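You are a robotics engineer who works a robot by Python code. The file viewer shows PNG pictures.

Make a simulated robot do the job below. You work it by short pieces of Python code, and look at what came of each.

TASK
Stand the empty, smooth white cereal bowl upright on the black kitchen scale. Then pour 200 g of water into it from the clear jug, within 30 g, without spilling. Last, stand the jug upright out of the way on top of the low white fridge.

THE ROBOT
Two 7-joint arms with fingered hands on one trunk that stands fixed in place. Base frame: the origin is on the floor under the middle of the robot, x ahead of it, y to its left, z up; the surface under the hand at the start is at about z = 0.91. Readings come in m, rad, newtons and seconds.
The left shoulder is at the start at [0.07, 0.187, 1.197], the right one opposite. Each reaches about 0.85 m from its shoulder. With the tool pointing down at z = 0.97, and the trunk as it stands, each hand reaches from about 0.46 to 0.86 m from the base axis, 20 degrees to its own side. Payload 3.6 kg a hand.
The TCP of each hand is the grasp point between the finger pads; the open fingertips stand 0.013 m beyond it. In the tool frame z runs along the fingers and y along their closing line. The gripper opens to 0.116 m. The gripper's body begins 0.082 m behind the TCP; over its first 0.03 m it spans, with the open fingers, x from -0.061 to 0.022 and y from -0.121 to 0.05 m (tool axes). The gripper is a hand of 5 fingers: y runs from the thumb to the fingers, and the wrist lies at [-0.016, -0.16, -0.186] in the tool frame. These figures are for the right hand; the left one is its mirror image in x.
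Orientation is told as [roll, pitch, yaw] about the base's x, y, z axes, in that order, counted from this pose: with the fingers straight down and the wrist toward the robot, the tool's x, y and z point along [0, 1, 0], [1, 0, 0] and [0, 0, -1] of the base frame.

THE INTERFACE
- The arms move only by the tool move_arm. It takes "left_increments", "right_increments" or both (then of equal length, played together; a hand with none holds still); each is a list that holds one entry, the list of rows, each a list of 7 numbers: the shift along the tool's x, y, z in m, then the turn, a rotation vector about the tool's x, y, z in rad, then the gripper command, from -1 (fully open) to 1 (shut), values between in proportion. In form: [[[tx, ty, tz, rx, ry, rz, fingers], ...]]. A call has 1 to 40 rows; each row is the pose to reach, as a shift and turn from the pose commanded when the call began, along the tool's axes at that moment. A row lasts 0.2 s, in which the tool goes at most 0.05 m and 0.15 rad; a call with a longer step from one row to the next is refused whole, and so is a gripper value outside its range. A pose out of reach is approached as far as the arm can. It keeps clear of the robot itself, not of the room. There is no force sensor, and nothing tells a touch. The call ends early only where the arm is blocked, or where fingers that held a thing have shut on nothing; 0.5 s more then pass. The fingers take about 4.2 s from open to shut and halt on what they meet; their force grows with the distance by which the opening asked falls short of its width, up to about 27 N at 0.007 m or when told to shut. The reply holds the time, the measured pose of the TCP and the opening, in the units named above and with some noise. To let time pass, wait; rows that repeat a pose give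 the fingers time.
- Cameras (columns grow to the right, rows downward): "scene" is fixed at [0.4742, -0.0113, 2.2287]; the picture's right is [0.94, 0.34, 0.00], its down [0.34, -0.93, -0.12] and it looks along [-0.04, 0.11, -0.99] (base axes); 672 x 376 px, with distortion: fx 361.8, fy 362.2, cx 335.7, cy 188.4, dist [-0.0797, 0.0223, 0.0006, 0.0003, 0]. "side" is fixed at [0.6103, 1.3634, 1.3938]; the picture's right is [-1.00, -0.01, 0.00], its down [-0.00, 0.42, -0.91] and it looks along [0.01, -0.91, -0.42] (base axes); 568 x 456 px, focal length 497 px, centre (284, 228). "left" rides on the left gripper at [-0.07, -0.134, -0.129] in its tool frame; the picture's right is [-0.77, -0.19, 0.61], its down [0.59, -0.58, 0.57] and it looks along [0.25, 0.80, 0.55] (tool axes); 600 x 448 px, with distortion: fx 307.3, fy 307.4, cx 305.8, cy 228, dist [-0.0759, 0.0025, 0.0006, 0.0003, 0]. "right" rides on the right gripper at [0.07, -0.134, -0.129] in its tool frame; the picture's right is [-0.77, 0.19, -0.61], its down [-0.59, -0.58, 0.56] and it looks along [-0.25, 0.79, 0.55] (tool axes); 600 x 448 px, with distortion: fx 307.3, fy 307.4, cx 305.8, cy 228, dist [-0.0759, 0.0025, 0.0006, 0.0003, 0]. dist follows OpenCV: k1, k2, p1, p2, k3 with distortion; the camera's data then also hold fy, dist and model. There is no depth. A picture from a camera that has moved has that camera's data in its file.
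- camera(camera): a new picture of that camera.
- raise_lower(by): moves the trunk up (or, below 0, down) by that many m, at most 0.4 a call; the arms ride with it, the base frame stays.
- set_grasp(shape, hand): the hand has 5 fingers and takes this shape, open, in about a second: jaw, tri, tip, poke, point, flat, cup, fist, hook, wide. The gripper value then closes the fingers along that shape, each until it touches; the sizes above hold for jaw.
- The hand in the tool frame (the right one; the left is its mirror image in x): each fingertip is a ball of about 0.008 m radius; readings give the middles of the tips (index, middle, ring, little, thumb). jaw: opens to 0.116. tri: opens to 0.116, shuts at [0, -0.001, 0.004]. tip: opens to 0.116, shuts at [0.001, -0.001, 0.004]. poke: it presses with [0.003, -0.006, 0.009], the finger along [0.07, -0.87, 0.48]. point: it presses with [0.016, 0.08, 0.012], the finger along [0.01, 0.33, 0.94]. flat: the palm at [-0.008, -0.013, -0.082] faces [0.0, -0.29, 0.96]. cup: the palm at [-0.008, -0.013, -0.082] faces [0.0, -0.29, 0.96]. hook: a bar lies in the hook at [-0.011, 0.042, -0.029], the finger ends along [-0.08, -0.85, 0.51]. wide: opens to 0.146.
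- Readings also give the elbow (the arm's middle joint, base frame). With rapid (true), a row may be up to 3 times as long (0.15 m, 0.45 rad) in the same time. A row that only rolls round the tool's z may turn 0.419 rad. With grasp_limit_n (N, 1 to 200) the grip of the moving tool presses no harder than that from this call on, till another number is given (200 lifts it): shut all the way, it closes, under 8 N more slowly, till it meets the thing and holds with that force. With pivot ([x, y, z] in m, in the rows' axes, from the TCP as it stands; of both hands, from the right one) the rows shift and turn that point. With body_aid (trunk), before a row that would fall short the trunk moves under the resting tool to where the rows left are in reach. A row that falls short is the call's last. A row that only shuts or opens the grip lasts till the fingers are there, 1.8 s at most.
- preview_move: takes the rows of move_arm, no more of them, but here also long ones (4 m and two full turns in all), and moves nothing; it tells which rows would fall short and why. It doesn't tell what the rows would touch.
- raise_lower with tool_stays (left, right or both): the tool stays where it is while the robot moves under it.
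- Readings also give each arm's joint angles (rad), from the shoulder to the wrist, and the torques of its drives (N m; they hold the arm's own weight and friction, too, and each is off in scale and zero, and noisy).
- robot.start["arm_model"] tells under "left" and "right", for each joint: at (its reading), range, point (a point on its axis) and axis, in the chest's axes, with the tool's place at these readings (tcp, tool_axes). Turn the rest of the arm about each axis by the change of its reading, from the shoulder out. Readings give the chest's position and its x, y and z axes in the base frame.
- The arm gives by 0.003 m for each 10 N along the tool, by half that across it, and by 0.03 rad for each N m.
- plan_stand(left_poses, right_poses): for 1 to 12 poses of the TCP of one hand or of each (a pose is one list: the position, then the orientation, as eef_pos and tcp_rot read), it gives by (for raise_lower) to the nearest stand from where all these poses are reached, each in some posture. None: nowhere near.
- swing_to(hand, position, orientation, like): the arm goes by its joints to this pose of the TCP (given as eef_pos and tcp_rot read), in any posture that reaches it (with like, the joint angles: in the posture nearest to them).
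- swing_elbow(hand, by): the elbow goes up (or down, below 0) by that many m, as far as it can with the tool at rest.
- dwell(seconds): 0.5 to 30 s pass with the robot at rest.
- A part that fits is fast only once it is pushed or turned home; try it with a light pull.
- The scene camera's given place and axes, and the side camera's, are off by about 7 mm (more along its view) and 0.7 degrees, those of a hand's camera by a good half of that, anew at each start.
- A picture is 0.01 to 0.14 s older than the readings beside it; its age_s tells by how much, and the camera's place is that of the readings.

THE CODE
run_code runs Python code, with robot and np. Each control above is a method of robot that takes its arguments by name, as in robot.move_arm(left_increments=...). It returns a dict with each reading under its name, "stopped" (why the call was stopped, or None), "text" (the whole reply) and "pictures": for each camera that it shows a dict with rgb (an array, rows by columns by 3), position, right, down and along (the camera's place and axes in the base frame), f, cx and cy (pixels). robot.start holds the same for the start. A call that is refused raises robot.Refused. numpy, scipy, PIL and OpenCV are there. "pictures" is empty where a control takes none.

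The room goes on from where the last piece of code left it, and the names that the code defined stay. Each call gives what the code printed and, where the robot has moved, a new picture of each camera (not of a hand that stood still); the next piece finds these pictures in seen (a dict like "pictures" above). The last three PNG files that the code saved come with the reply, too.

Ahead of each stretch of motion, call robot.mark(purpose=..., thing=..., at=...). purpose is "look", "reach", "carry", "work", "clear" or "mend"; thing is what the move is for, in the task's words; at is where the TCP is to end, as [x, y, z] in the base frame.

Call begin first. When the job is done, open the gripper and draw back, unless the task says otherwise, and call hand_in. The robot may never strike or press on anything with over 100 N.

Request:
begin()

```text
The code runs in /workdir/runs/start0.
time: 0.0
left_eef_pos: [0.4757, 0.163, 1.2676]
left_tcp_rot: [0.001, 0.0, 0.001]
left_finger_gap: 0.1158
left_shape: jaw
left_fingertips: [[-0.0088, 0.0661, 0.0048], [0.0101, 0.0656, 0.0053], [0.0284, 0.0667, -0.0005], [0.0442, 0.0658, -0.02], [-0.0001, -0.0672, 0.0041]]
left_joint angles: [1.536, 1.131, -0.36, 2.077, 1.292, -2.011, 1.045]
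left_joint torques: [13.52, 3.72, 5.17, -1.87, -1.16, 0.74, 0.03]
left_elbow: [0.2943, 0.3921, 1.261]
right_eef_pos: [0.5611, -0.2307, 1.2137]
right_tcp_rot: [0.002, 0.0, -0.001]
right_finger_gap: 0.1157
right_shape: jaw
right_fingertips: [[0.009, 0.0663, 0.0048], [-0.01, 0.0668, 0.0047], [-0.0285, 0.0664, 0.0001], [-0.0439, 0.0655, -0.0199], [0.0001, -0.0668, 0.0036]]
right_joint angles: [1.229, 1.086, -0.22, 1.901, 1.04, -1.831, 0.7]
right_joint torques: [14.46, 7.78, 4.8, 0.22, -0.85, 1.1, 0.1]
right_elbow: [0.291, -0.4089, 1.1867]
trunk travel left (down, up): [-0.375, 0.387]
chest position: [0.0288, -0.0004, 1.1829]
chest axes: [[0.9954, -0.0004, -0.0963], [0.0004, 1.0, 0.0], [0.0963, -0.0001, 0.9954]]
at 0 s; pictures: scene, right, left, side
```

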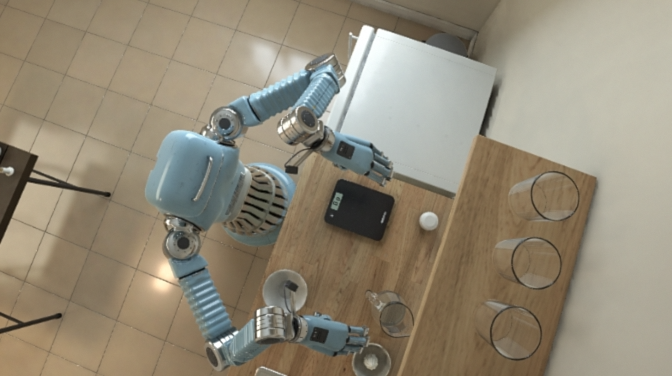

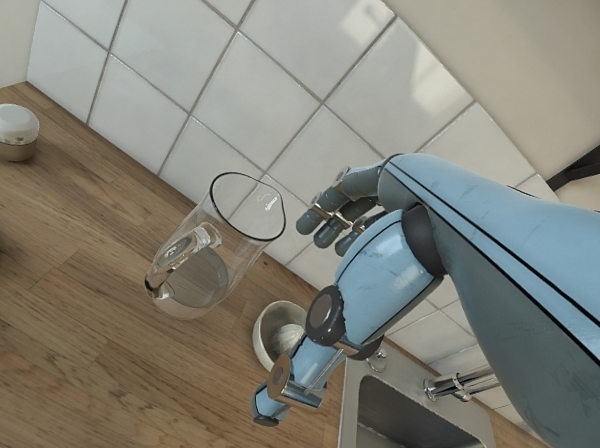

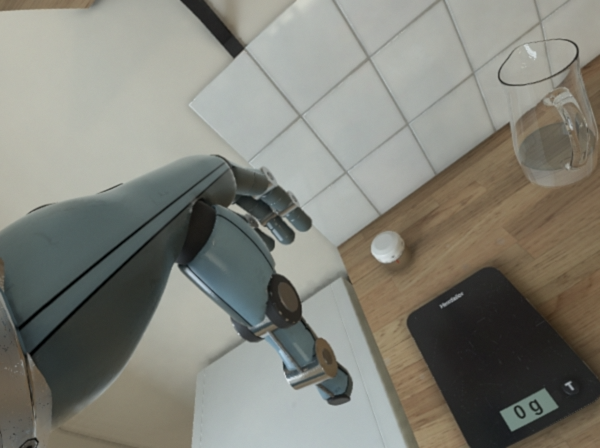

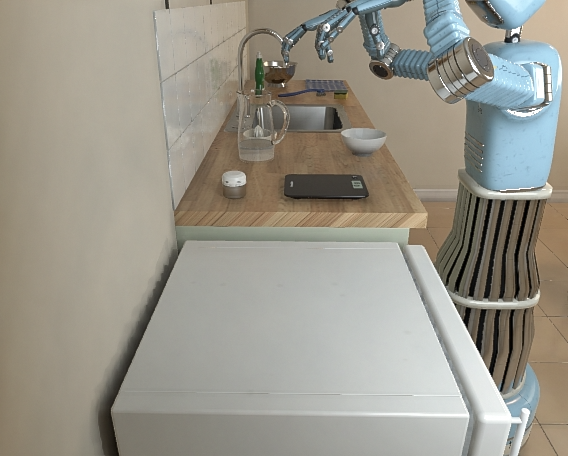

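```python
import cv2, json
from PIL import Image
S=robot.start
print(S.keys())
print(json.dumps(S['arm_model'],default=lambda o: np.asarray(o).tolist()))
for k,p in S['pictures'].items():
    print(k,{a:(np.round(b,4).tolist() if a not in('rgb','model') else (b.shape if a=='rgb' else b)) for a,b in p.items()})
def crop(p,box,s,name):
    im=Image.fromarray(p['rgb']).crop(box)
    im=im.resize((int(im.width*s),int(im.height*s)),Image.BICUBIC); im.save(name)
P0=S['pictures']
crop(P0['scene'],(240,140,480,376),4,'a.png')
crop(P0['side'],(200,60,440,240),5,'b.png')
crop(P0['right'],(120,150,340,380),4,'c.png')
```

```text
dict_keys(['stopped', 'text', 'time', 'left_eef_pos', 'left_tcp_rot', 'left_finger_gap', 'left_shape', 'left_fingertips', 'left_joint angles', 'left_joint torques', 'left_elbow', 'right_eef_pos', 'right_tcp_rot', 'right_finger_gap', 'right_shape', 'right_fingertips', 'right_joint angles', 'right_joint torques', 'right_elbow', 'trunk travel left (down, up)', 'chest position', 'chest axes', 'pictures', 'arm_model'])
{"left": {"at": [1.53641, 1.13097, -0.35884, 2.07659, 1.29085, -2.0101, 1.04475], "range": [[-1.15192, 2.96706], [-0.40143, 2.56563], [-2.56563, 2.56563], [0.03491, 2.51327], [-2.86234, 2.86234], [-2.00713, 2.00713], [-3.00197, 3.00197]], "point": [[0.0196, 0.1246, 0.0001], [0.0397, 0.1869, 0.0186], [0.1027, 0.2536, 0.037], [0.2584, 0.3946, 0.1037], [0.273, 0.3336, 0.1772], [0.259, 0.1803, 0.2983], [0.3032, 0.1803, 0.2656]], "axis": [[0.0001, -0.9554, -0.2955], [0.034, -0.2953, 0.9548], [-0.6737, -0.7124, -0.1964], [0.6792, -0.4923, -0.5443], [0.0718, 0.7826, -0.6183], [-0.5143, -0.5021, -0.6953], [-0.804, 0.0001, 0.5946]], "slides": [false, false, false, false, false, false, false], "tcp": [0.4363, 0.1641, 0.1282], "tool_axes": [[0.0001, 1.0, -0.0001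], [0.9954, -0.0001, 0.0961], [0.0961, -0.0001, -0.9954]]}, "right": {"at": [1.22784, 1.08542, -0.21939, 1.90014, 1.04022, -1.8312, 0.70023], "range": [[-1.15192, 2.96706], [-0.40143, 2.56563], [-2.56563, 2.56563], [0.03491, 2.51327], [-2.86234, 2.86234], [-2.00713, 2.00713], [-3.00197, 3.00197]], "point": [[0.0196, -0.1245, 0.0001], [0.0385, -0.1886, 0.0129], [0.1008, -0.2584, 0.0112], [0.26, -0.4096, 0.0301], [0.3043, -0.3689, 0.1059], [0.3497, -0.2469, 0.2522], [0.3939, -0.2469, 0.2195]], "axis": [[-0.0001, -0.9553, 0.2956], [-0.3359, -0.2783, -0.8998], [0.6659, -0.7459, -0.0179], [-0.5771, -0.5301, 0.6213], [0.232, 0.6229, 0.7471], [0.3834, -0.7644, 0.5183], [0.8041, 0.0001, -0.5946]], "slides": [false, false, false, false, false, false, false], "tcp": [0.527, -0.2307, 0.0821], "tool_axes": [[-0.0004, 1.0, -0.0003], [0.9954, 0.0004, 0.0962], [0.0962, -0.0002, -0.9954]]}}
scene {'position': [0.4742, -0.0113, 2.2287], 'right': [0.9402, 0.3405, 0.0], 'down': [0.3381, -0.9335, -0.1193], 'along': [-0.0406, 0.1122, -0.9929], 'f': 361.8, 'cx': 335.7, 'cy': 188.4, 'fy': 362.2, 'dist': [-0.0797, 0.0223, 0.0006, 0.0003, 0.0], 'model': 'radial', 'age_s': 0.087, 'rgb': (376, 672, 3)}
right {'position': [0.4284, -0.1627, 1.343], 'right': [0.1875, -0.7695, 0.6106], 'down': [-0.5774, -0.5892, -0.5652], 'along': [0.7946, -0.2466, -0.5548], 'f': 307.3, 'cx': 305.8, 'cy': 228.0, 'fy': 307.4, 'dist': [-0.0759, 0.0025, 0.0006, 0.0003, 0.0], 'model': 'radial', 'age_s': 0.028, 'rgb': (448, 600, 3)}
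left {'position': [0.3421, 0.095, 1.3976], 'right': [-0.1858, -0.769, -0.6116], 'down': [-0.5777, 0.5891, -0.5651], 'along': [0.7948, 0.2484, -0.5537], 'f': 307.3, 'cx': 305.8, 'cy': 228.0, 'fy': 307.4, 'dist': [-0.0759, 0.0025, 0.0006, 0.0003, 0.0], 'model': 'radial', 'age_s': 0.046, 'rgb': (448, 600, 3)}
side {'position': [0.6103, 1.3634, 1.3938], 'right': [-0.9999, -0.011, 0.0], 'down': [-0.0047, 0.4222, -0.9065], 'along': [0.01, -0.9064, -0.4222], 'f': 497.1, 'cx': 284.0, 'cy': 228.0, 'age_s': 0.05, 'rgb': (456, 568, 3)}
at 0 s; pictures: a.png, b.png, c.png
```

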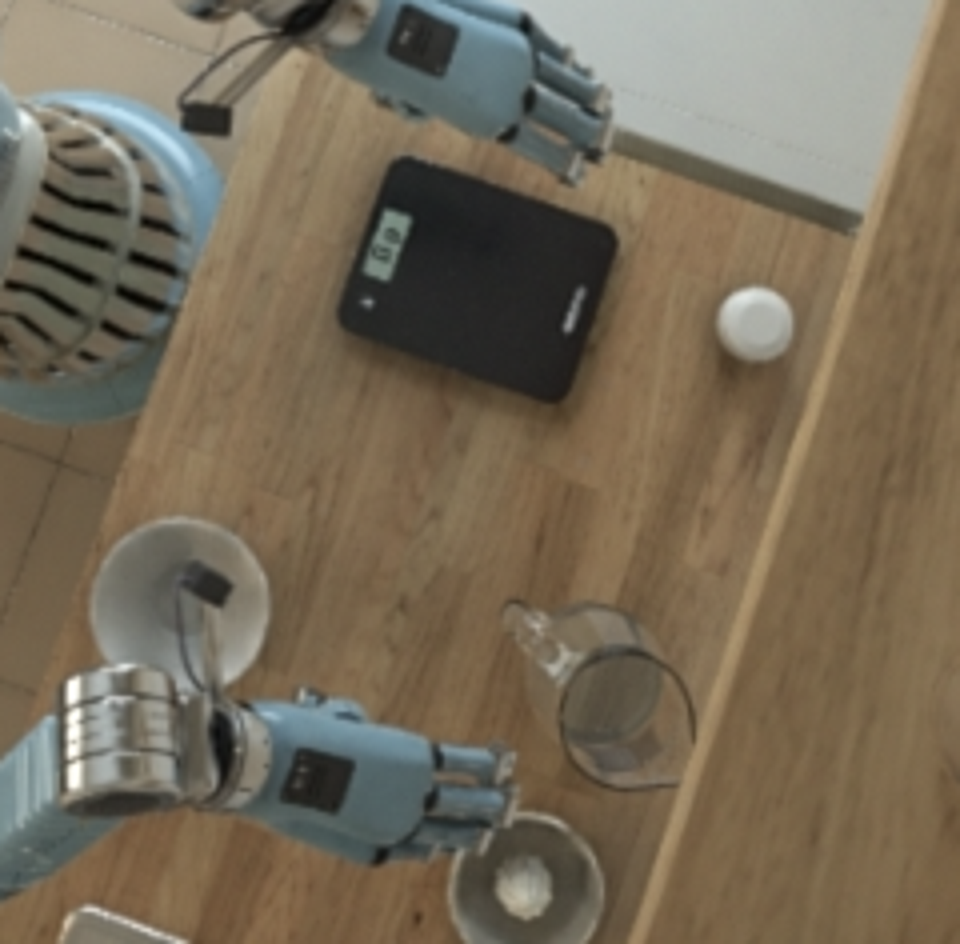

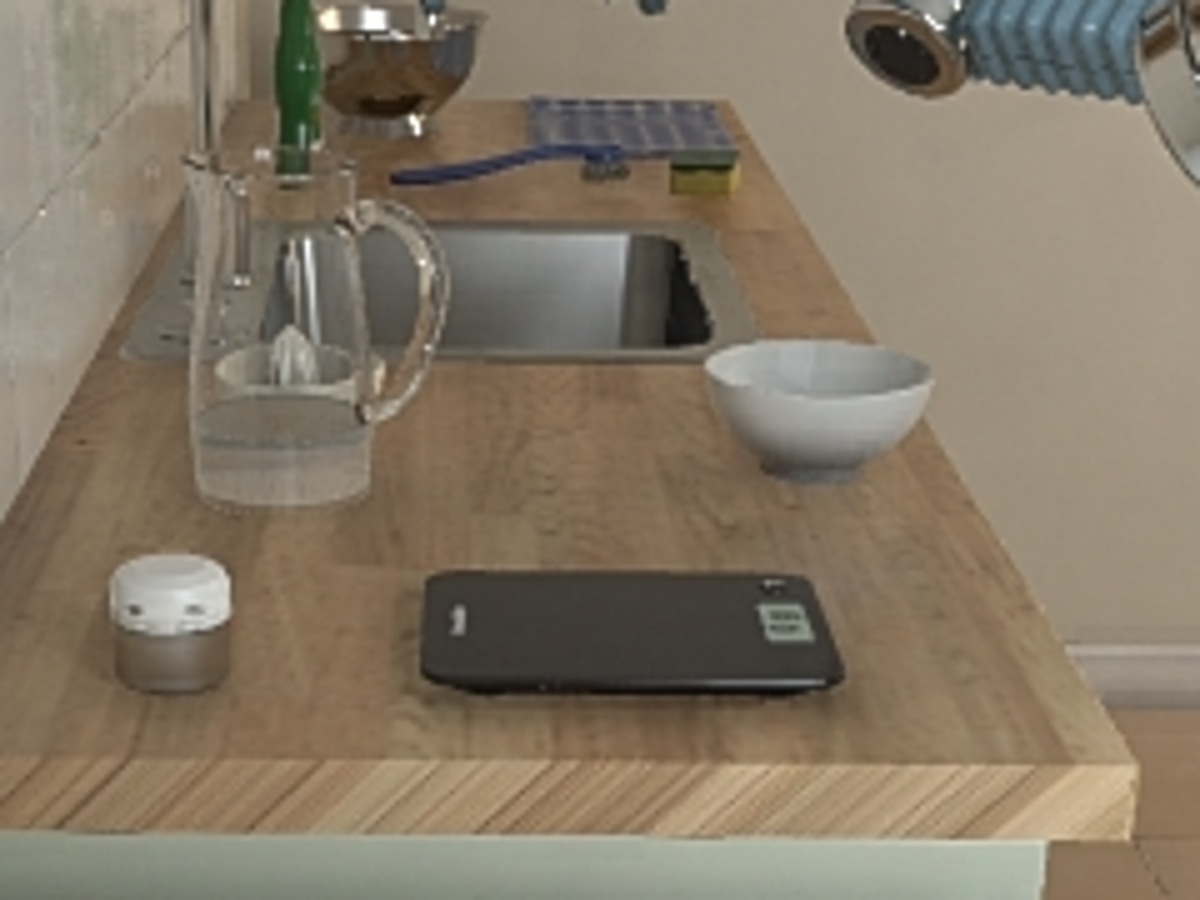

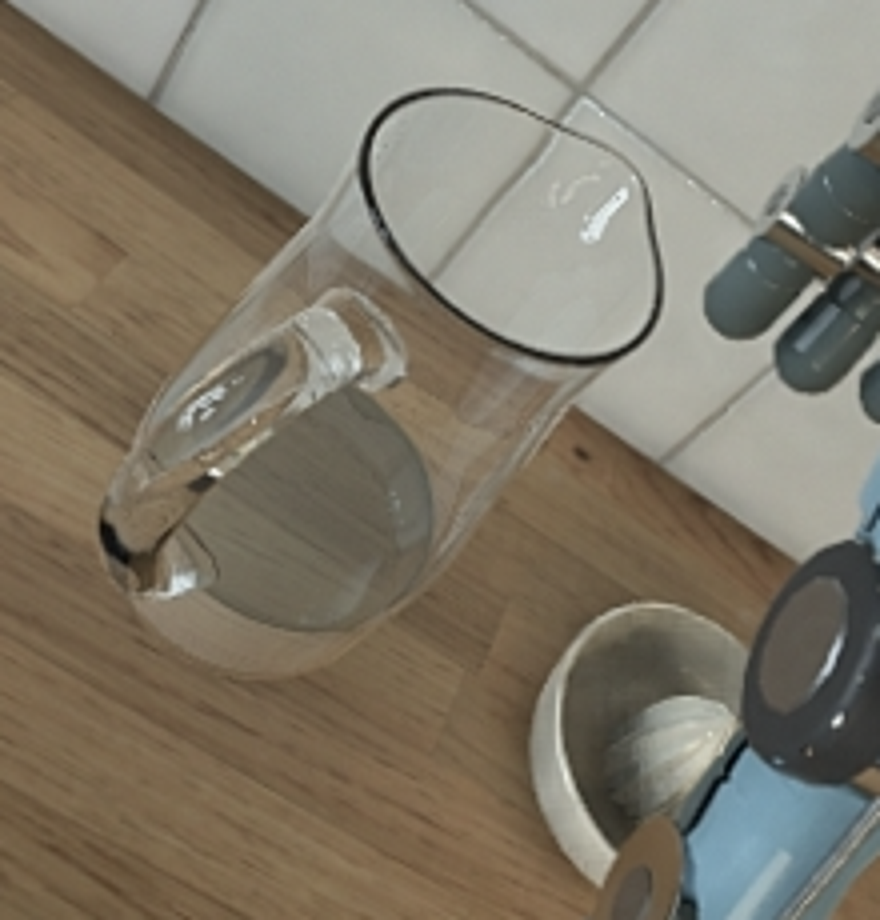

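```python
from scipy.spatial.transform import Rotation as Rot
from scipy.optimize import least_squares
def Kof(p):
    return np.array([[p['f'],0,p['cx']],[0,p.get('fy',p['f']),p['cy']],[0,0,1.]]), np.array(p.get('dist',[0,0,0,0,0]),float)
def Rof(p):
    R=np.array([p['right'],p['down'],p['along']],float)
    u,s,vt=np.linalg.svd(R); return u@vt
def ray(p,uv):
    K,d=Kof(p)
    x=cv2.undistortPointsIter(np.array([[uv]],float),K,d,None,None,(3,100,1e-10))[0,0]
    v=Rof(p).T@np.array([x[0],x[1],1.]); return np.array(p['position'],float), v/np.linalg.norm(v)
def onz(p,uv,z):
    o,v=ray(p,uv); return o+v*(z-o[2])/v[2]
def proj(p,X):
    K,d=Kof(p); X=np.atleast_2d(np.array(X,float))
    Xc=(X-np.array(p['position']))@Rof(p).T
    uv,_=cv2.projectPoints(Xc,np.zeros(3),np.zeros(3),K,d); return uv[:,0]
def tri(obs):
    A=np.zeros((3,3));b=np.zeros(3)
    for p,uv in obs:
        o,v=ray(p,uv); M=np.eye(3)-np.outer(v,v); A+=M;b+=M@o
    X=np.linalg.solve(A,b)
    return X,[np.round(proj(p,X)[0]-uv,1).tolist() for p,uv in obs]
np.set_printoptions(precision=4,suppress=True,linewidth=150)
def avg(cam,n=8):
    ps=[robot.camera(camera=cam)['pictures'][cam] for i in range(n)]
    p=dict(ps[-1]); p['rgb']=np.clip(np.mean([q['rgb'].astype(float) for q in ps],0),0,255).astype(np.uint8)
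    for k in('position','right','down','along'): p[k]=np.mean([q[k] for q in ps],0)
    return p
def zoom(p,box,s,name,pts=None,grid=10,gain=1.0):
    x0,y0,x1,y1=box
    M=np.array([[s,0,-x0*s],[0,s,-y0*s]],float)
    im=cv2.warpAffine(p['rgb'],M,(int((x1-x0)*s),int((y1-y0)*s)),flags=cv2.INTER_CUBIC)
    im=np.clip(im.astype(float)*gain,0,255).astype(np.uint8)
    if grid:
        for x in range(-(-x0//grid)*grid,x1,grid):
            X=int((x-x0)*s); cv2.line(im,(X,0),(X,8),(255,255,0),1); cv2.putText(im,str(x),(X-12,20),0,0.38,(255,255,0),1)
        for y in range(-(-y0//grid)*grid,y1,grid):
            Y=int((y-y0)*s); cv2.line(im,(0,Y),(8,Y),(255,255,0),1); cv2.putText(im,str(y),(10,Y+4),0,0.38,(255,255,0),1)
            for x in range(-(-x0//grid)*grid,x1,grid):
                cv2.circle(im,(int((x-x0)*s),Y),1,(255,255,0),-1)
    if pts is not None:
        for u,v in pts:
            if abs(u)<5000 and abs(v)<5000: cv2.circle(im,(int(round((u-x0)*s)),int(round((v-y0)*s))),2,(255,0,0),-1)
    Image.fromarray(im).save(name)
A0={c:avg(c) for c in('scene','side','left','right')}
print(robot.camera(camera='scene')['text'])
zoom(A0['left'],(480,25,600,200),6,'a.png')
zoom(A0['right'],(130,160,300,330),6,'b.png')
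zoom(A0['side'],(225,80,305,170),11,'c.png')
sc=A0['scene'];sd=A0['side']
print('scale',[onz(sc,(240+u/4,140+v/4),0.93) for u,v in[(393,150),(625,228),(562,408),(332,326)]])
print('bowl',onz(sc,(285,291.5),0.975))
print('jugrim',tri([(sc,(396,319.5)),(sd,(255,93))]))
```

```text
taken
scale [array([0.4162, 0.176 , 0.93  ]), array([0.6374, 0.1806, 0.93  ]), array([0.6365, 0.0092, 0.93  ]), array([0.4189, 0.0079, 0.93  ])]
bowl [ 0.3809 -0.2599  0.975 ]
jugrim (array([ 0.7237, -0.1944,  1.1267]), [[-2.4, -0.9], [-2.3, -0.5]])
at 0 s; pictures: a.png, b.png, c.png
```

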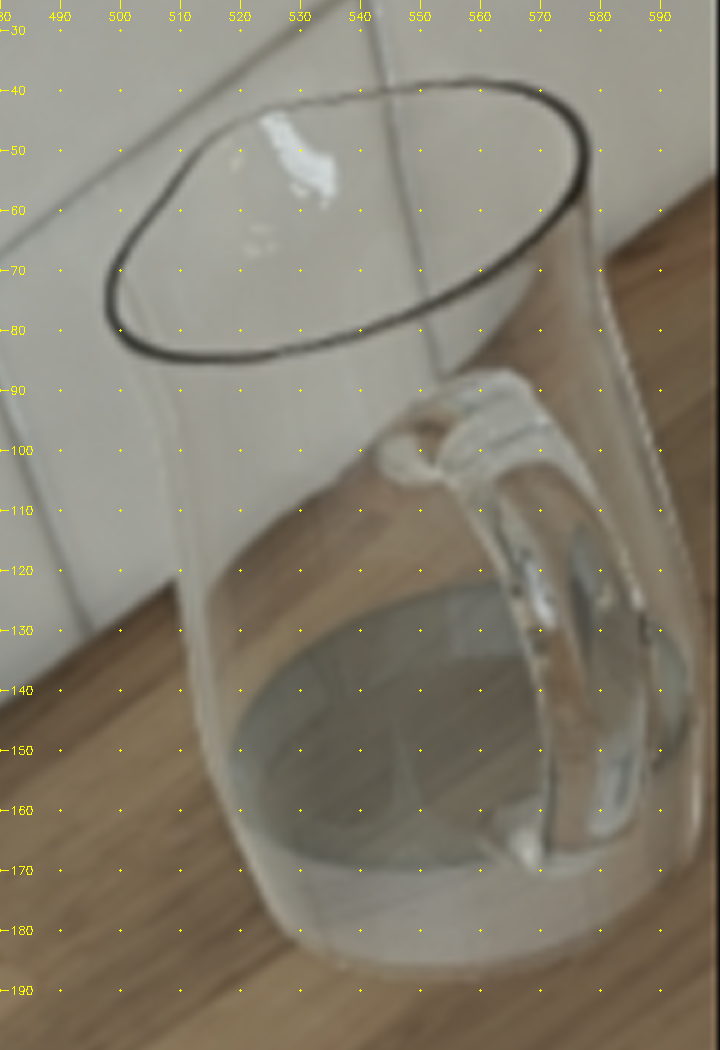

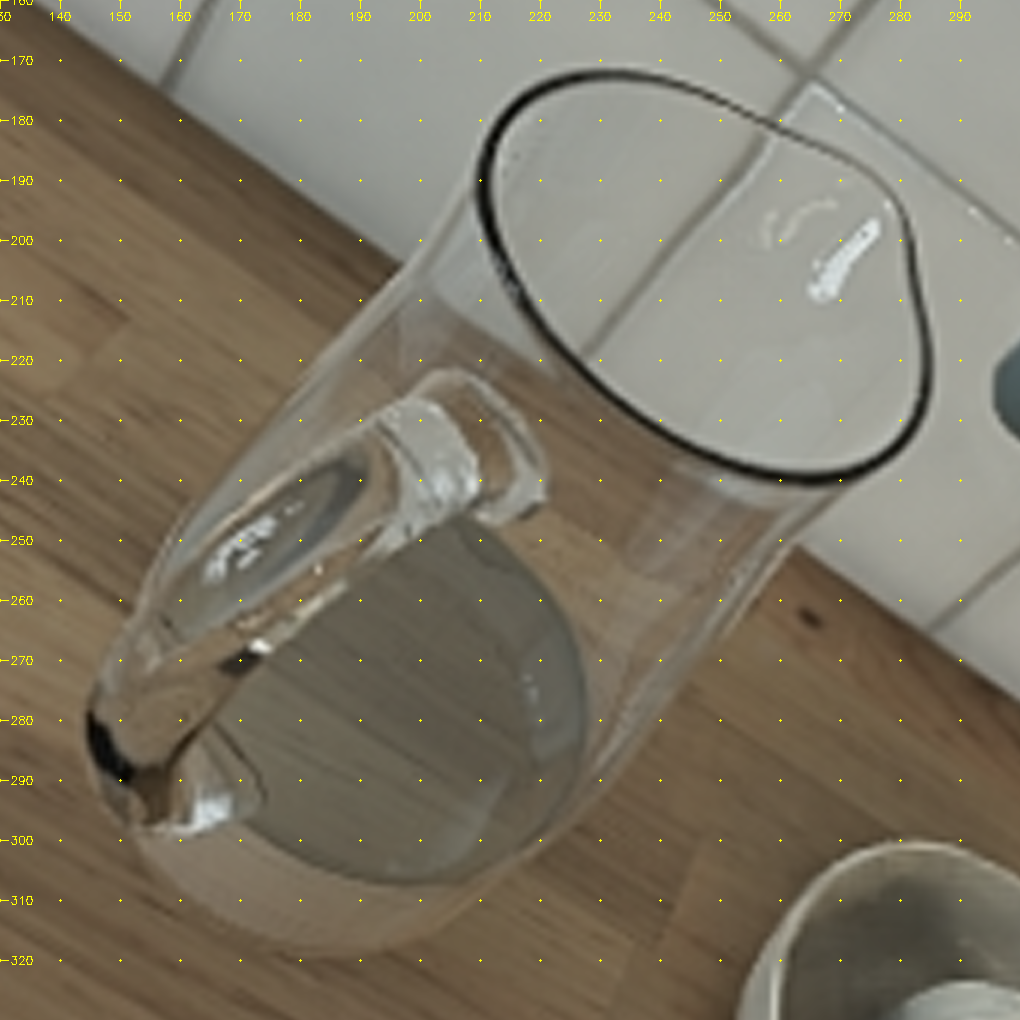

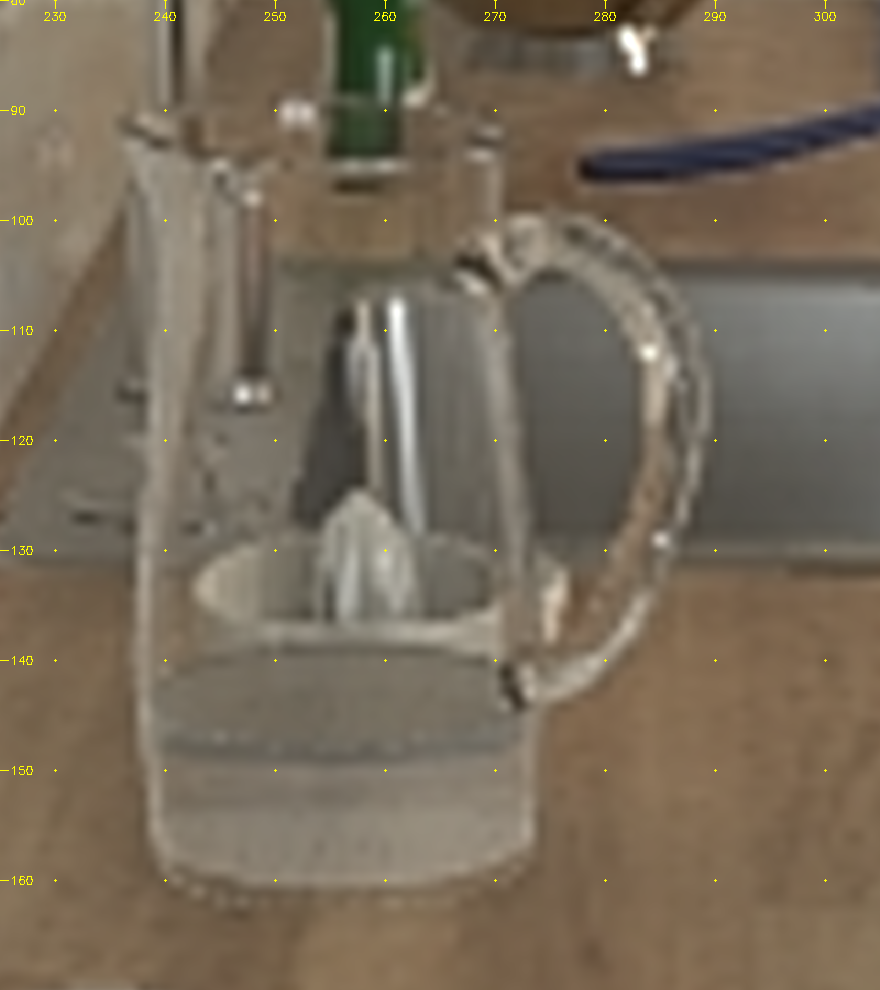

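```python
zoom(A0['left'],(320,200,600,448),4,'a.png',grid=20)
zoom(A0['scene'],(290,130,490,260),6,'b.png')
zoom(A0['side'],(165,115,435,260),5,'c.png')
```

```text
at 0 s; pictures: a.png, b.png, c.png
```

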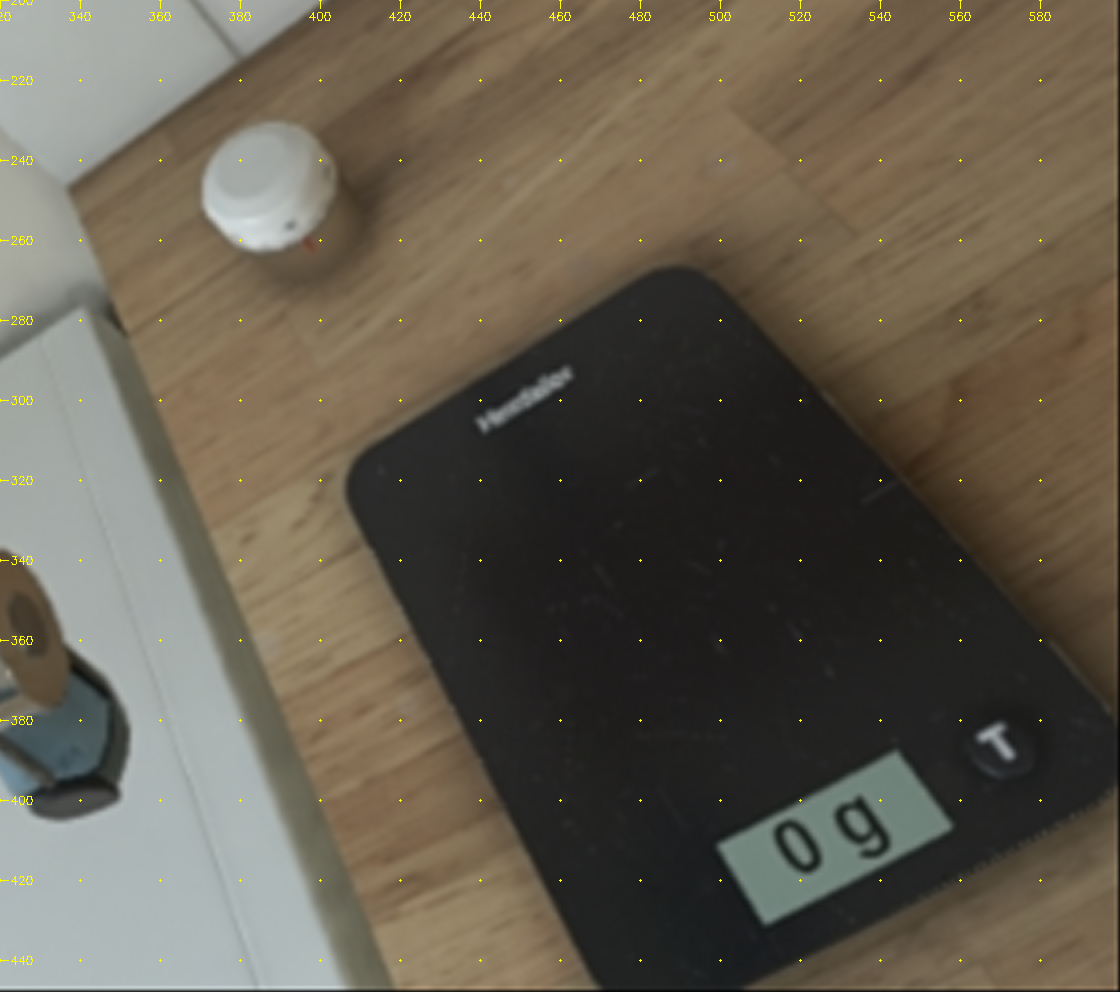

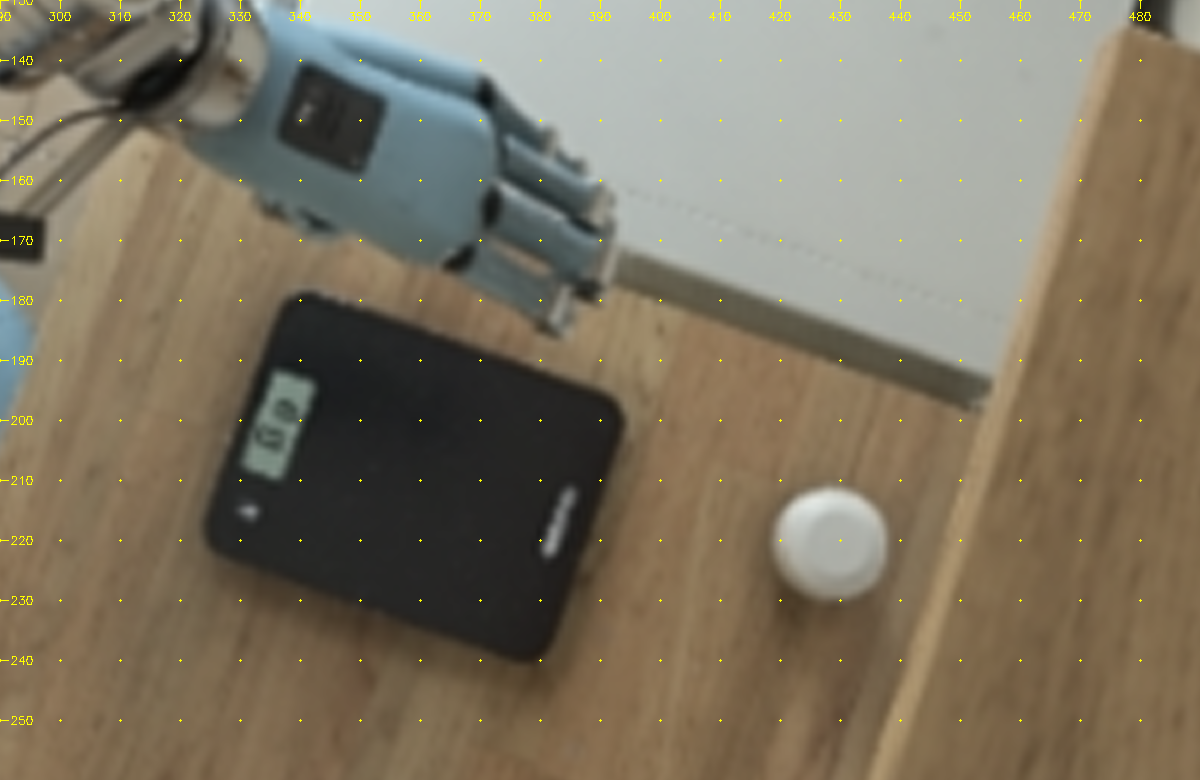

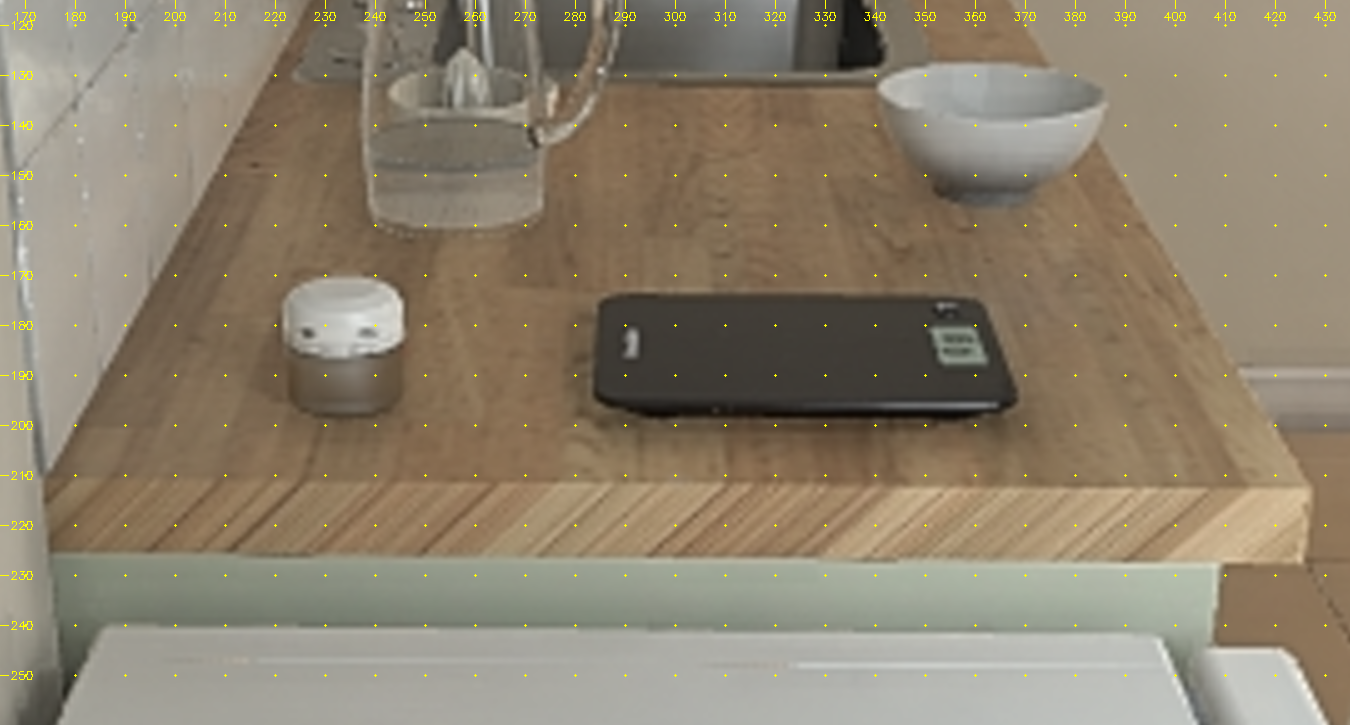

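```python
zoom(A0['left'],(180,0,600,260),3,'a.png',grid=20)
zoom(A0['right'],(0,0,480,300),2.6,'b.png',grid=20)
zoom(A0['side'],(140,0,400,230),4.5,'c.png',grid=10)
```

```text
at 0 s; pictures: a.png, b.png, c.png
```

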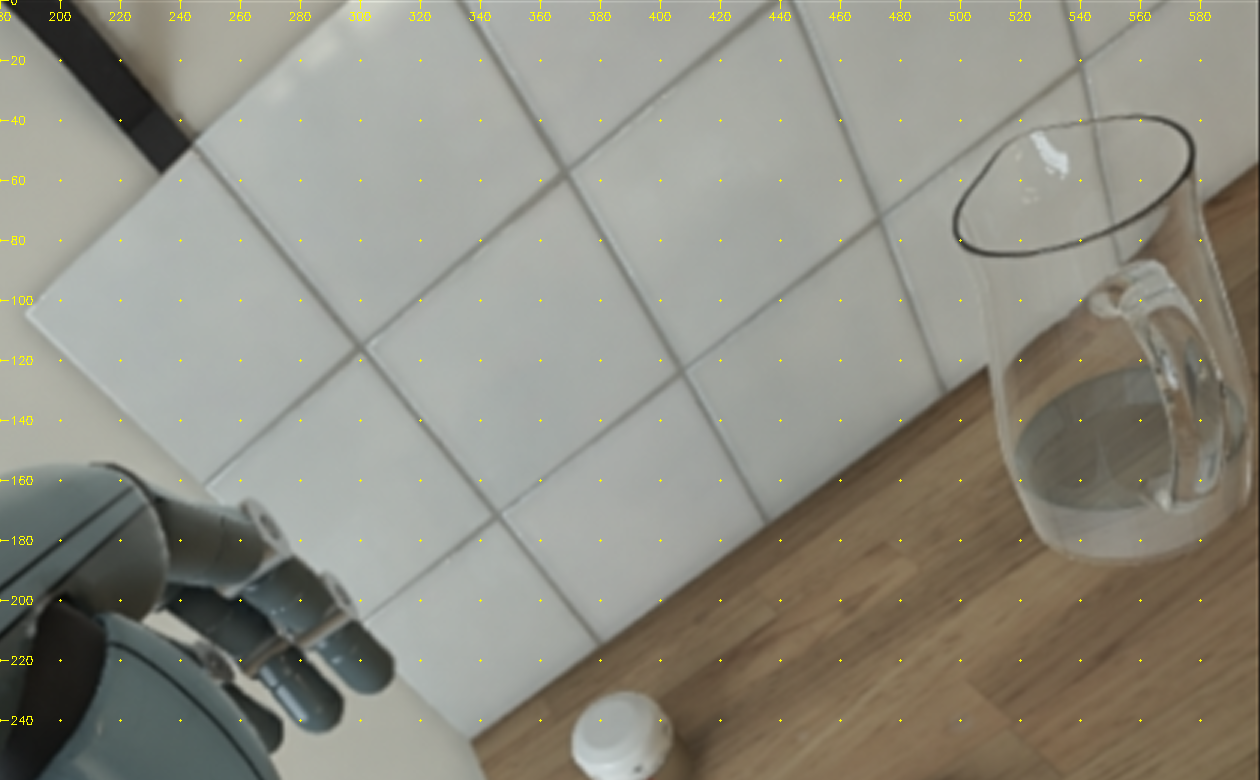

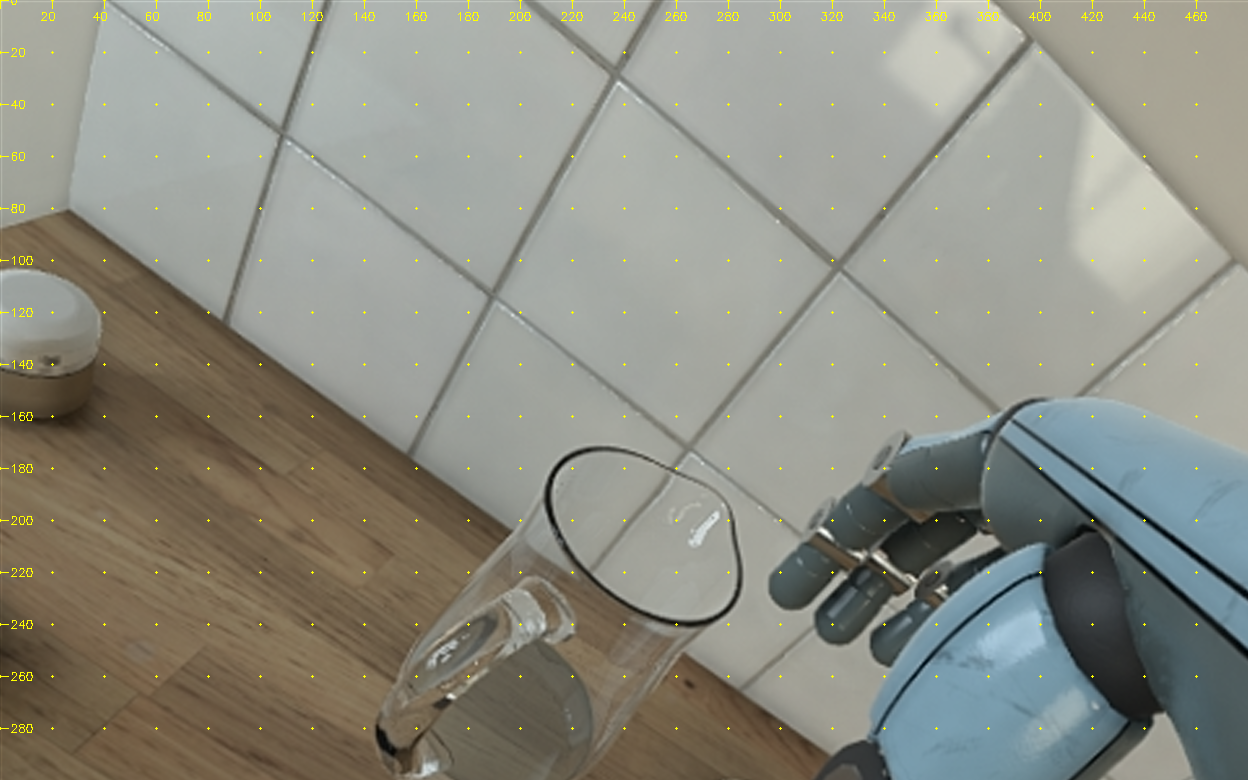

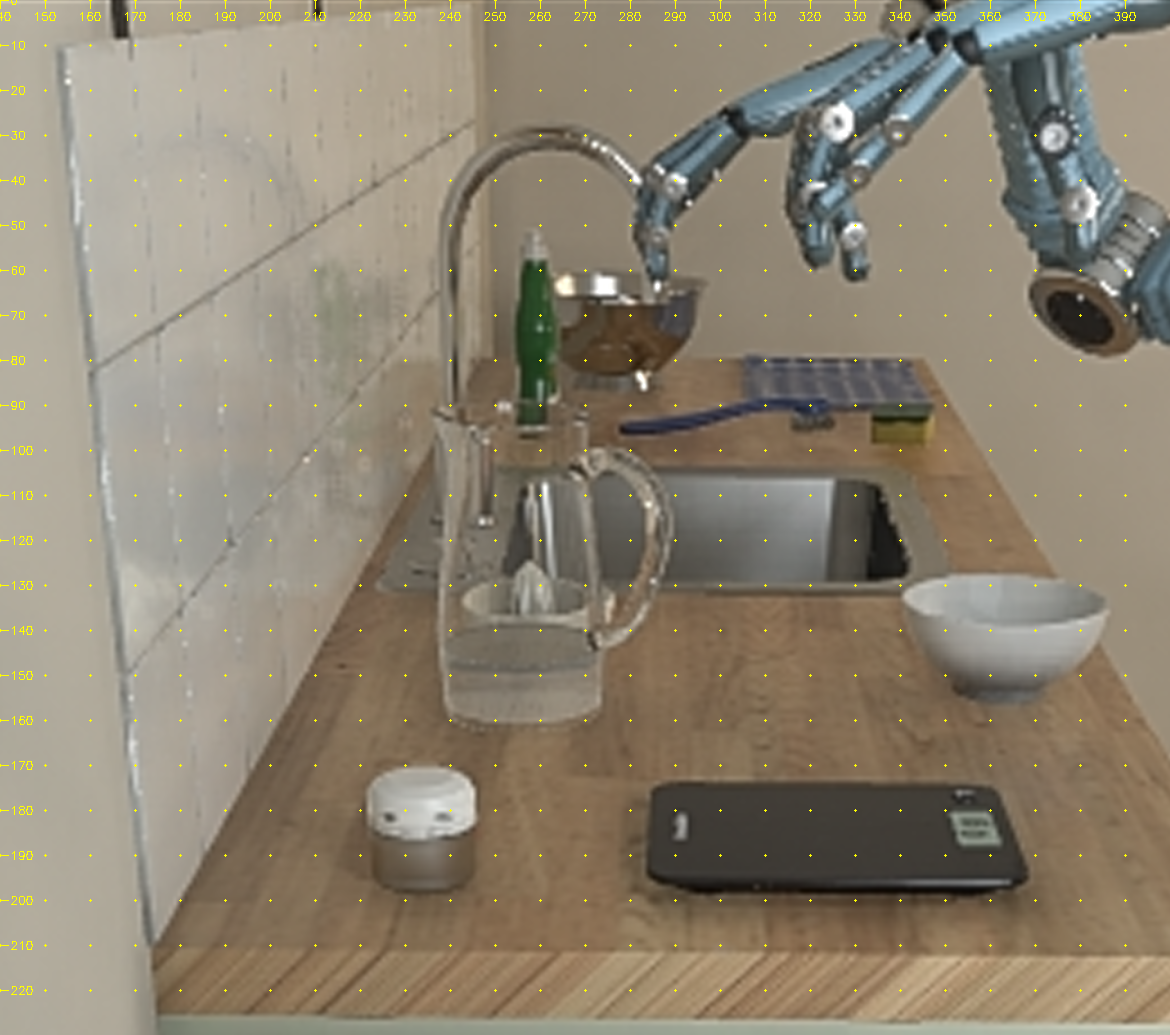

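```python
zoom(A0['scene'],(250,255,430,376),7,'a.png',grid=10)
zoom(A0['scene'],(300,10,620,220),4,'b.png',grid=20)
zoom(A0['side'],(330,118,400,165),14,'c.png',grid=10)
```

```text
at 0 s; pictures: a.png, b.png, c.png
```

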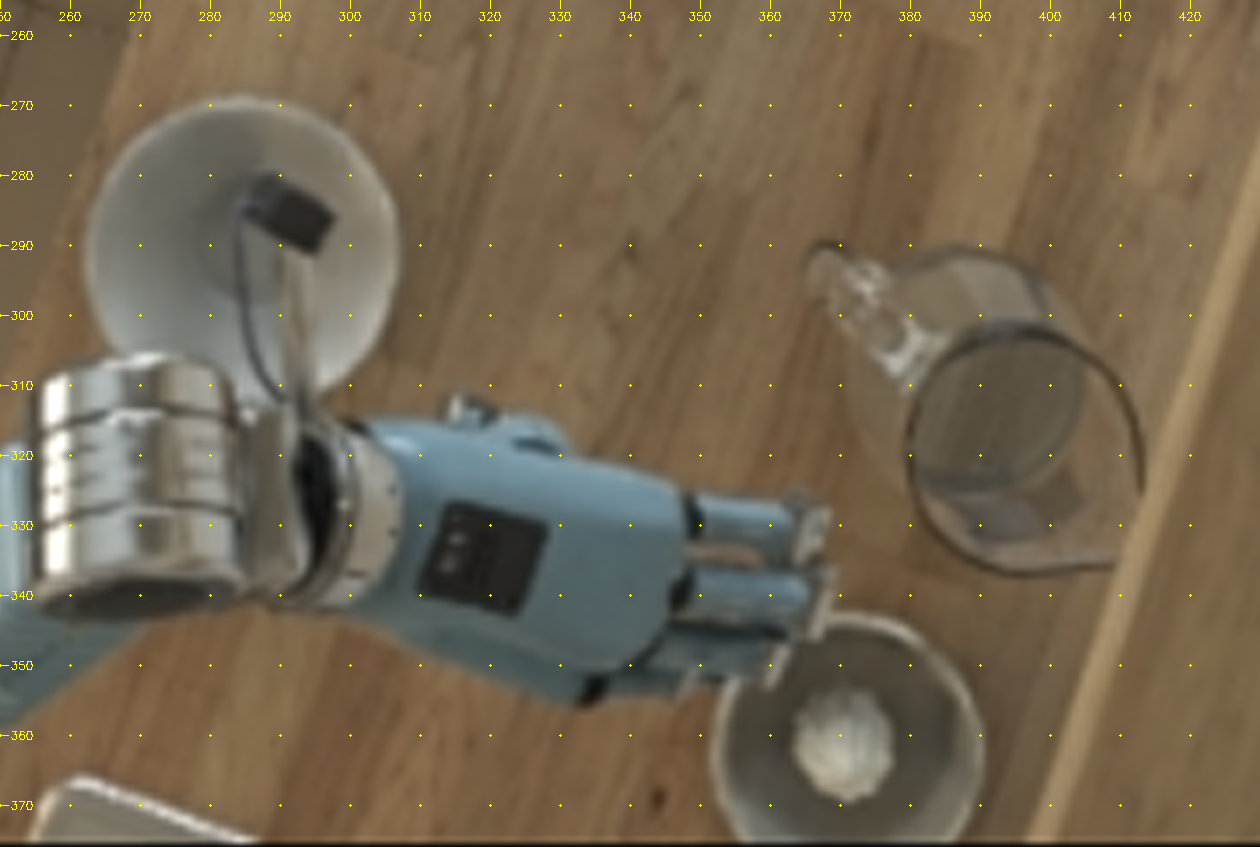

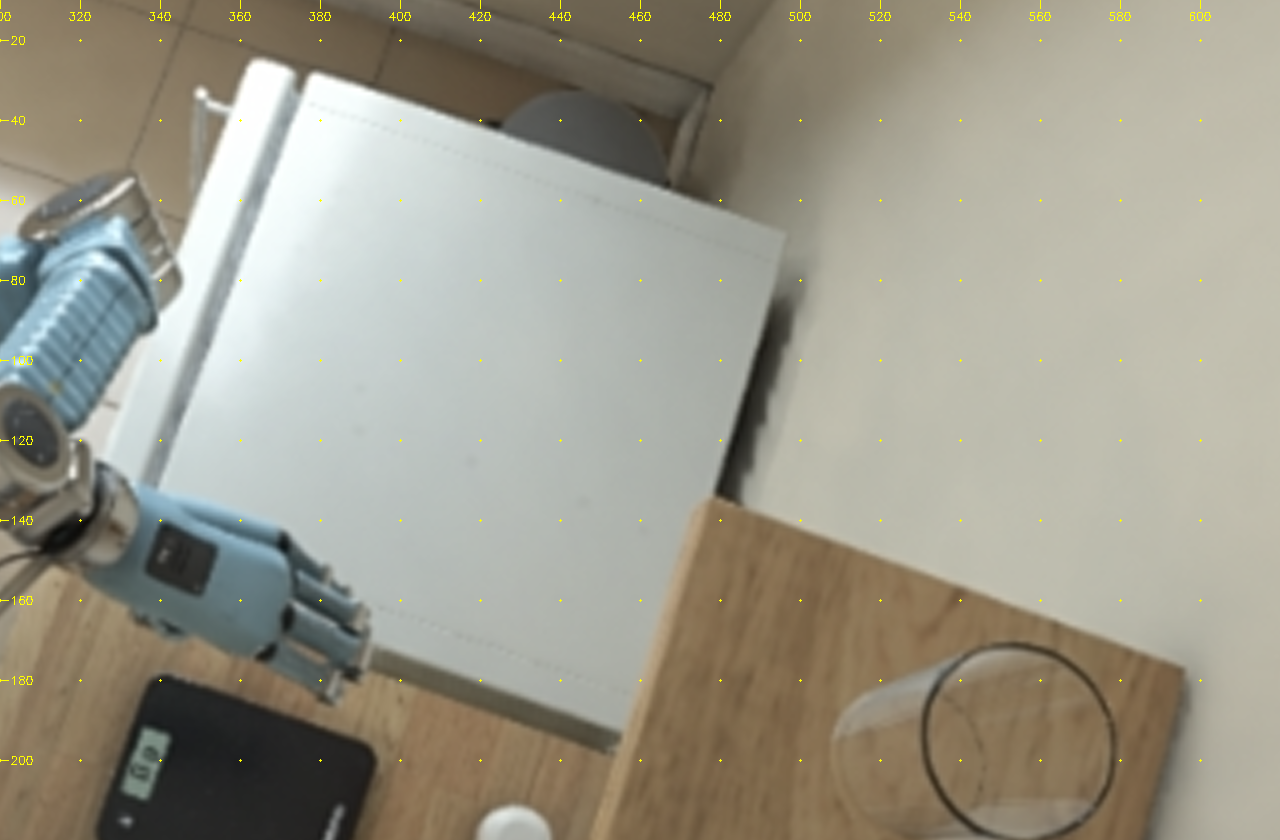

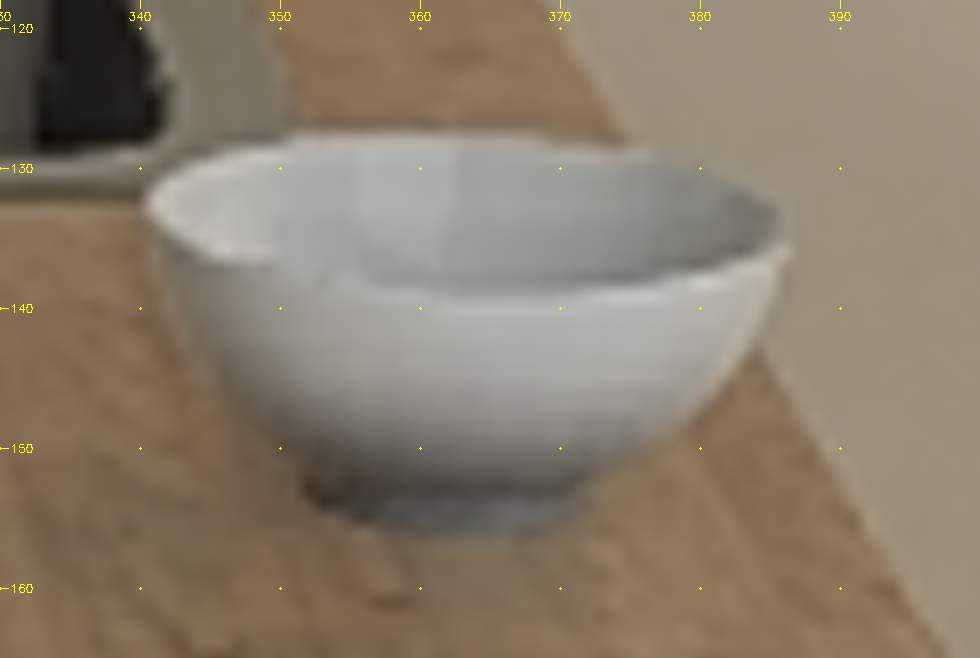

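```python
R0=np.array([[0,1,0],[1,0,0],[0,0,-1.]]).T
def Rtool(rpy): return Rot.from_euler('xyz',rpy).as_matrix()@R0
def rpy_of(R): return Rot.from_matrix(R@R0.T).as_euler('xyz')
def pose(r,h): return np.array(r[h+'_eef_pos']),Rtool(r[h+'_tcp_rot'])
def corr(p,c):
    q=dict(p); R=Rof(p); q['position']=np.array(p['position'])+R.T@c[:3]
    R2=Rot.from_rotvec(c[3:]).as_matrix()@R
    q['right'],q['down'],q['along']=R2; return q
OB={'dFL':{'left':(499.25,411.25),'scene':(342.7,193.2),'side':(352.6,187.8)},
'dFR':{'left':(544.25,387.75),'scene':(336.7,210.2),'side':(351.2,180.4)},
'dNR':{'left':(558.25,406.75),'scene':(330,208),'side':(360.2,180.4)},
'dNL':{'left':(511.25,431),'scene':(336.2,191.3),'side':(362.6,187.8)},
'logo':{'left':(451.25,299.75),'scene':(383.2,217),'side':(291.2,183.8)},
'T':{'left':(569.25,385.25),'scene':(331.3,215.2),'side':(354.2,176.4)},
'timer':{'left':(382.75,241.5),'scene':(429.7,220.5),'side':(233.6,173.4),'right':(10.8,114.2)},
't00':{'left':(337,246.7),'right':(26.5,80.4),'side':(175,210.6)},
't10':{'left':(381,214.3),'right':(86.9,124.2)},
't11':{'left':(346,171.7),'right':(109.2,51.9)},
't21':{'left':(407.3,123.7),'right':(190,113.5)},
't20':{'left':(435.7,174.3),'right':(158.5,175.4)},
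't22':{'left':(368.7,57.7),'right':(236.9,29.2)},
't31':{'left':(473,72.7),'right':(265.4,172.3)},
't03':{'left':(188.7,104.7),'side':(154,10.2)},
't02':{'left':(248.7,162),'side':(161.1,82.4)},
'knot':{'right':(265,263),'side':(216.2,148)},
'fr1':{'scene':(377.5,27.5),'side':(467,413)},
'fr2':{'scene':(496.5,68),'side':(112,411)},
}
def tipw(r,h,i):
    p,R=pose(r,h); return p+R@np.array(r[h+'_fingertips'][i])
KN=[('left',tipw(S,'left',0),(302.7,222.7),2),('left',tipw(S,'left',1),(286,235.3),2),('right',tipw(S,'right',0),(305,225.4),2),('right',tipw(S,'right',1),(322.3,238.8),2),
('side',tipw(S,'left',1),(321.8,56.7),1),('side',tipw(S,'right',0),(286,60.4),1),('side',tipw(S,'right',4),(330.2,59.8),1),
('scene',A0['right']['position']-0.008*A0['right']['along'],(291.5,285.5),3),('scene',A0['left']['position']-0.008*A0['left']['along'],(291.75,169.3),3)]
cams=['scene','side','left','right'];names=list(OB)
X0=np.array([tri([(A0[c],np.array(uv)) for c,uv in OB[n].items()])[0] for n in names])
def res(x):
    C={c:corr(A0[c],x[6*i:6*i+6]) for i,c in enumerate(cams)}
    X=dict(zip(names,x[24:].reshape(-1,3))); r=[]
    for n in names:
        for c,uv in OB[n].items(): r+=list((proj(C[c],X[n])[0]-uv)/(2.5 if n[:2]=='fr' else 1.2 if n=='timer' else 0.6))
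    for c,Xk,uv,s in KN: r+=list((proj(C[c],Xk)[0]-uv)/s)
    for i,c in enumerate(cams):
        k=1 if i<2 else 0.6
        r+=list(x[6*i:6*i+3]/(np.array([.005,.005,.008])*k))+list(x[6*i+3:6*i+6]/(0.009*k))
    z=[X[n][2] for n in('t00','t10','t20','knot')]; r+=list((z-np.mean(z))/0.001)+[(np.mean(z)-0.91)/0.004]
    z=[X[n][2] for n in('dFL','dFR','dNL','dNR','logo')]; r+=list((z-np.mean(z))/0.001)
    z=[X[n][2] for n in('t11','t21','t31')]; r+=list((z-np.mean(z))/0.001)
    r+=list((X['t22']-X['t20'])[:2]/0.001)+list((X['t03']-X['t00'])[:2]/0.002)+[(X['fr1']-X['fr2'])[2]/0.002]
    return np.array(r)
sol=least_squares(res,np.r_[np.zeros(24),X0.ravel()],loss='soft_l1',x_scale=0.01)
CC={c:sol.x[6*i:6*i+6] for i,c in enumerate(cams)};print(CC,np.sqrt(np.mean(sol.fun**2)))
for n,X in zip(names,sol.x[24:].reshape(-1,3)):print(n,X)
C0={c:corr(A0[c],CC[c]) for c in cams}
for c,Xk,uv,s in KN: print(c,proj(C0[c],Xk)[0]-uv)
zoom(A0['side'],(90,225,540,456),2.8,'a.png',grid=20)
```

```text
{'scene': array([ 0.001 , -0.0003,  0.0126, -0.0049,  0.0028, -0.0022]), 'side': array([0.0016, 0.0031, 0.0039, 0.0033, 0.0044, 0.0026]), 'left': array([ 0.0021,  0.0003, -0.0057,  0.0006,  0.0028,  0.002 ]), 'right': array([ 0.0007, -0.0023,  0.0083,  0.0017, -0.0067, -0.0047])} 0.4339154724629216
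dFL [0.4459 0.1306 0.9289]
dFR [0.4454 0.0702 0.9287]
dNR [0.4214 0.0703 0.9288]
dNL [0.4215 0.1306 0.929 ]
logo [0.6094 0.1012 0.9288]
T [0.4345 0.046  0.9316]
timer [0.7579 0.142  0.9719]
t00 [0.8934 0.2485 0.9118]
t10 [0.8947 0.1186 0.9121]
t11 [0.8957 0.1186 1.0622]
t21 [ 0.8964 -0.034   1.0624]
t20 [ 0.897  -0.0344  0.9116]
t22 [ 0.897  -0.0346  1.2143]
t31 [ 0.8964 -0.1874  1.0623]
t03 [0.8941 0.2485 1.3593]
t02 [0.8947 0.2487 1.2152]
knot [ 0.8686 -0.2971  0.912 ]
fr1 [0.3564 0.83   0.8518]
fr2 [0.8619 0.8347 0.8517]
left [ 1.1788 -0.4266]
left [1.0875 0.9579]
right [-1.0877 -0.5527]
right [ 0.2457 -0.2742]
side [ 0.2856 -0.3636]
side [ 0.1897 -0.2856]
side [-0.3034 -0.3277]
scene [2.5806 1.3475]
scene [3.0547 1.1469]
at 0 s; pictures: a.png
```

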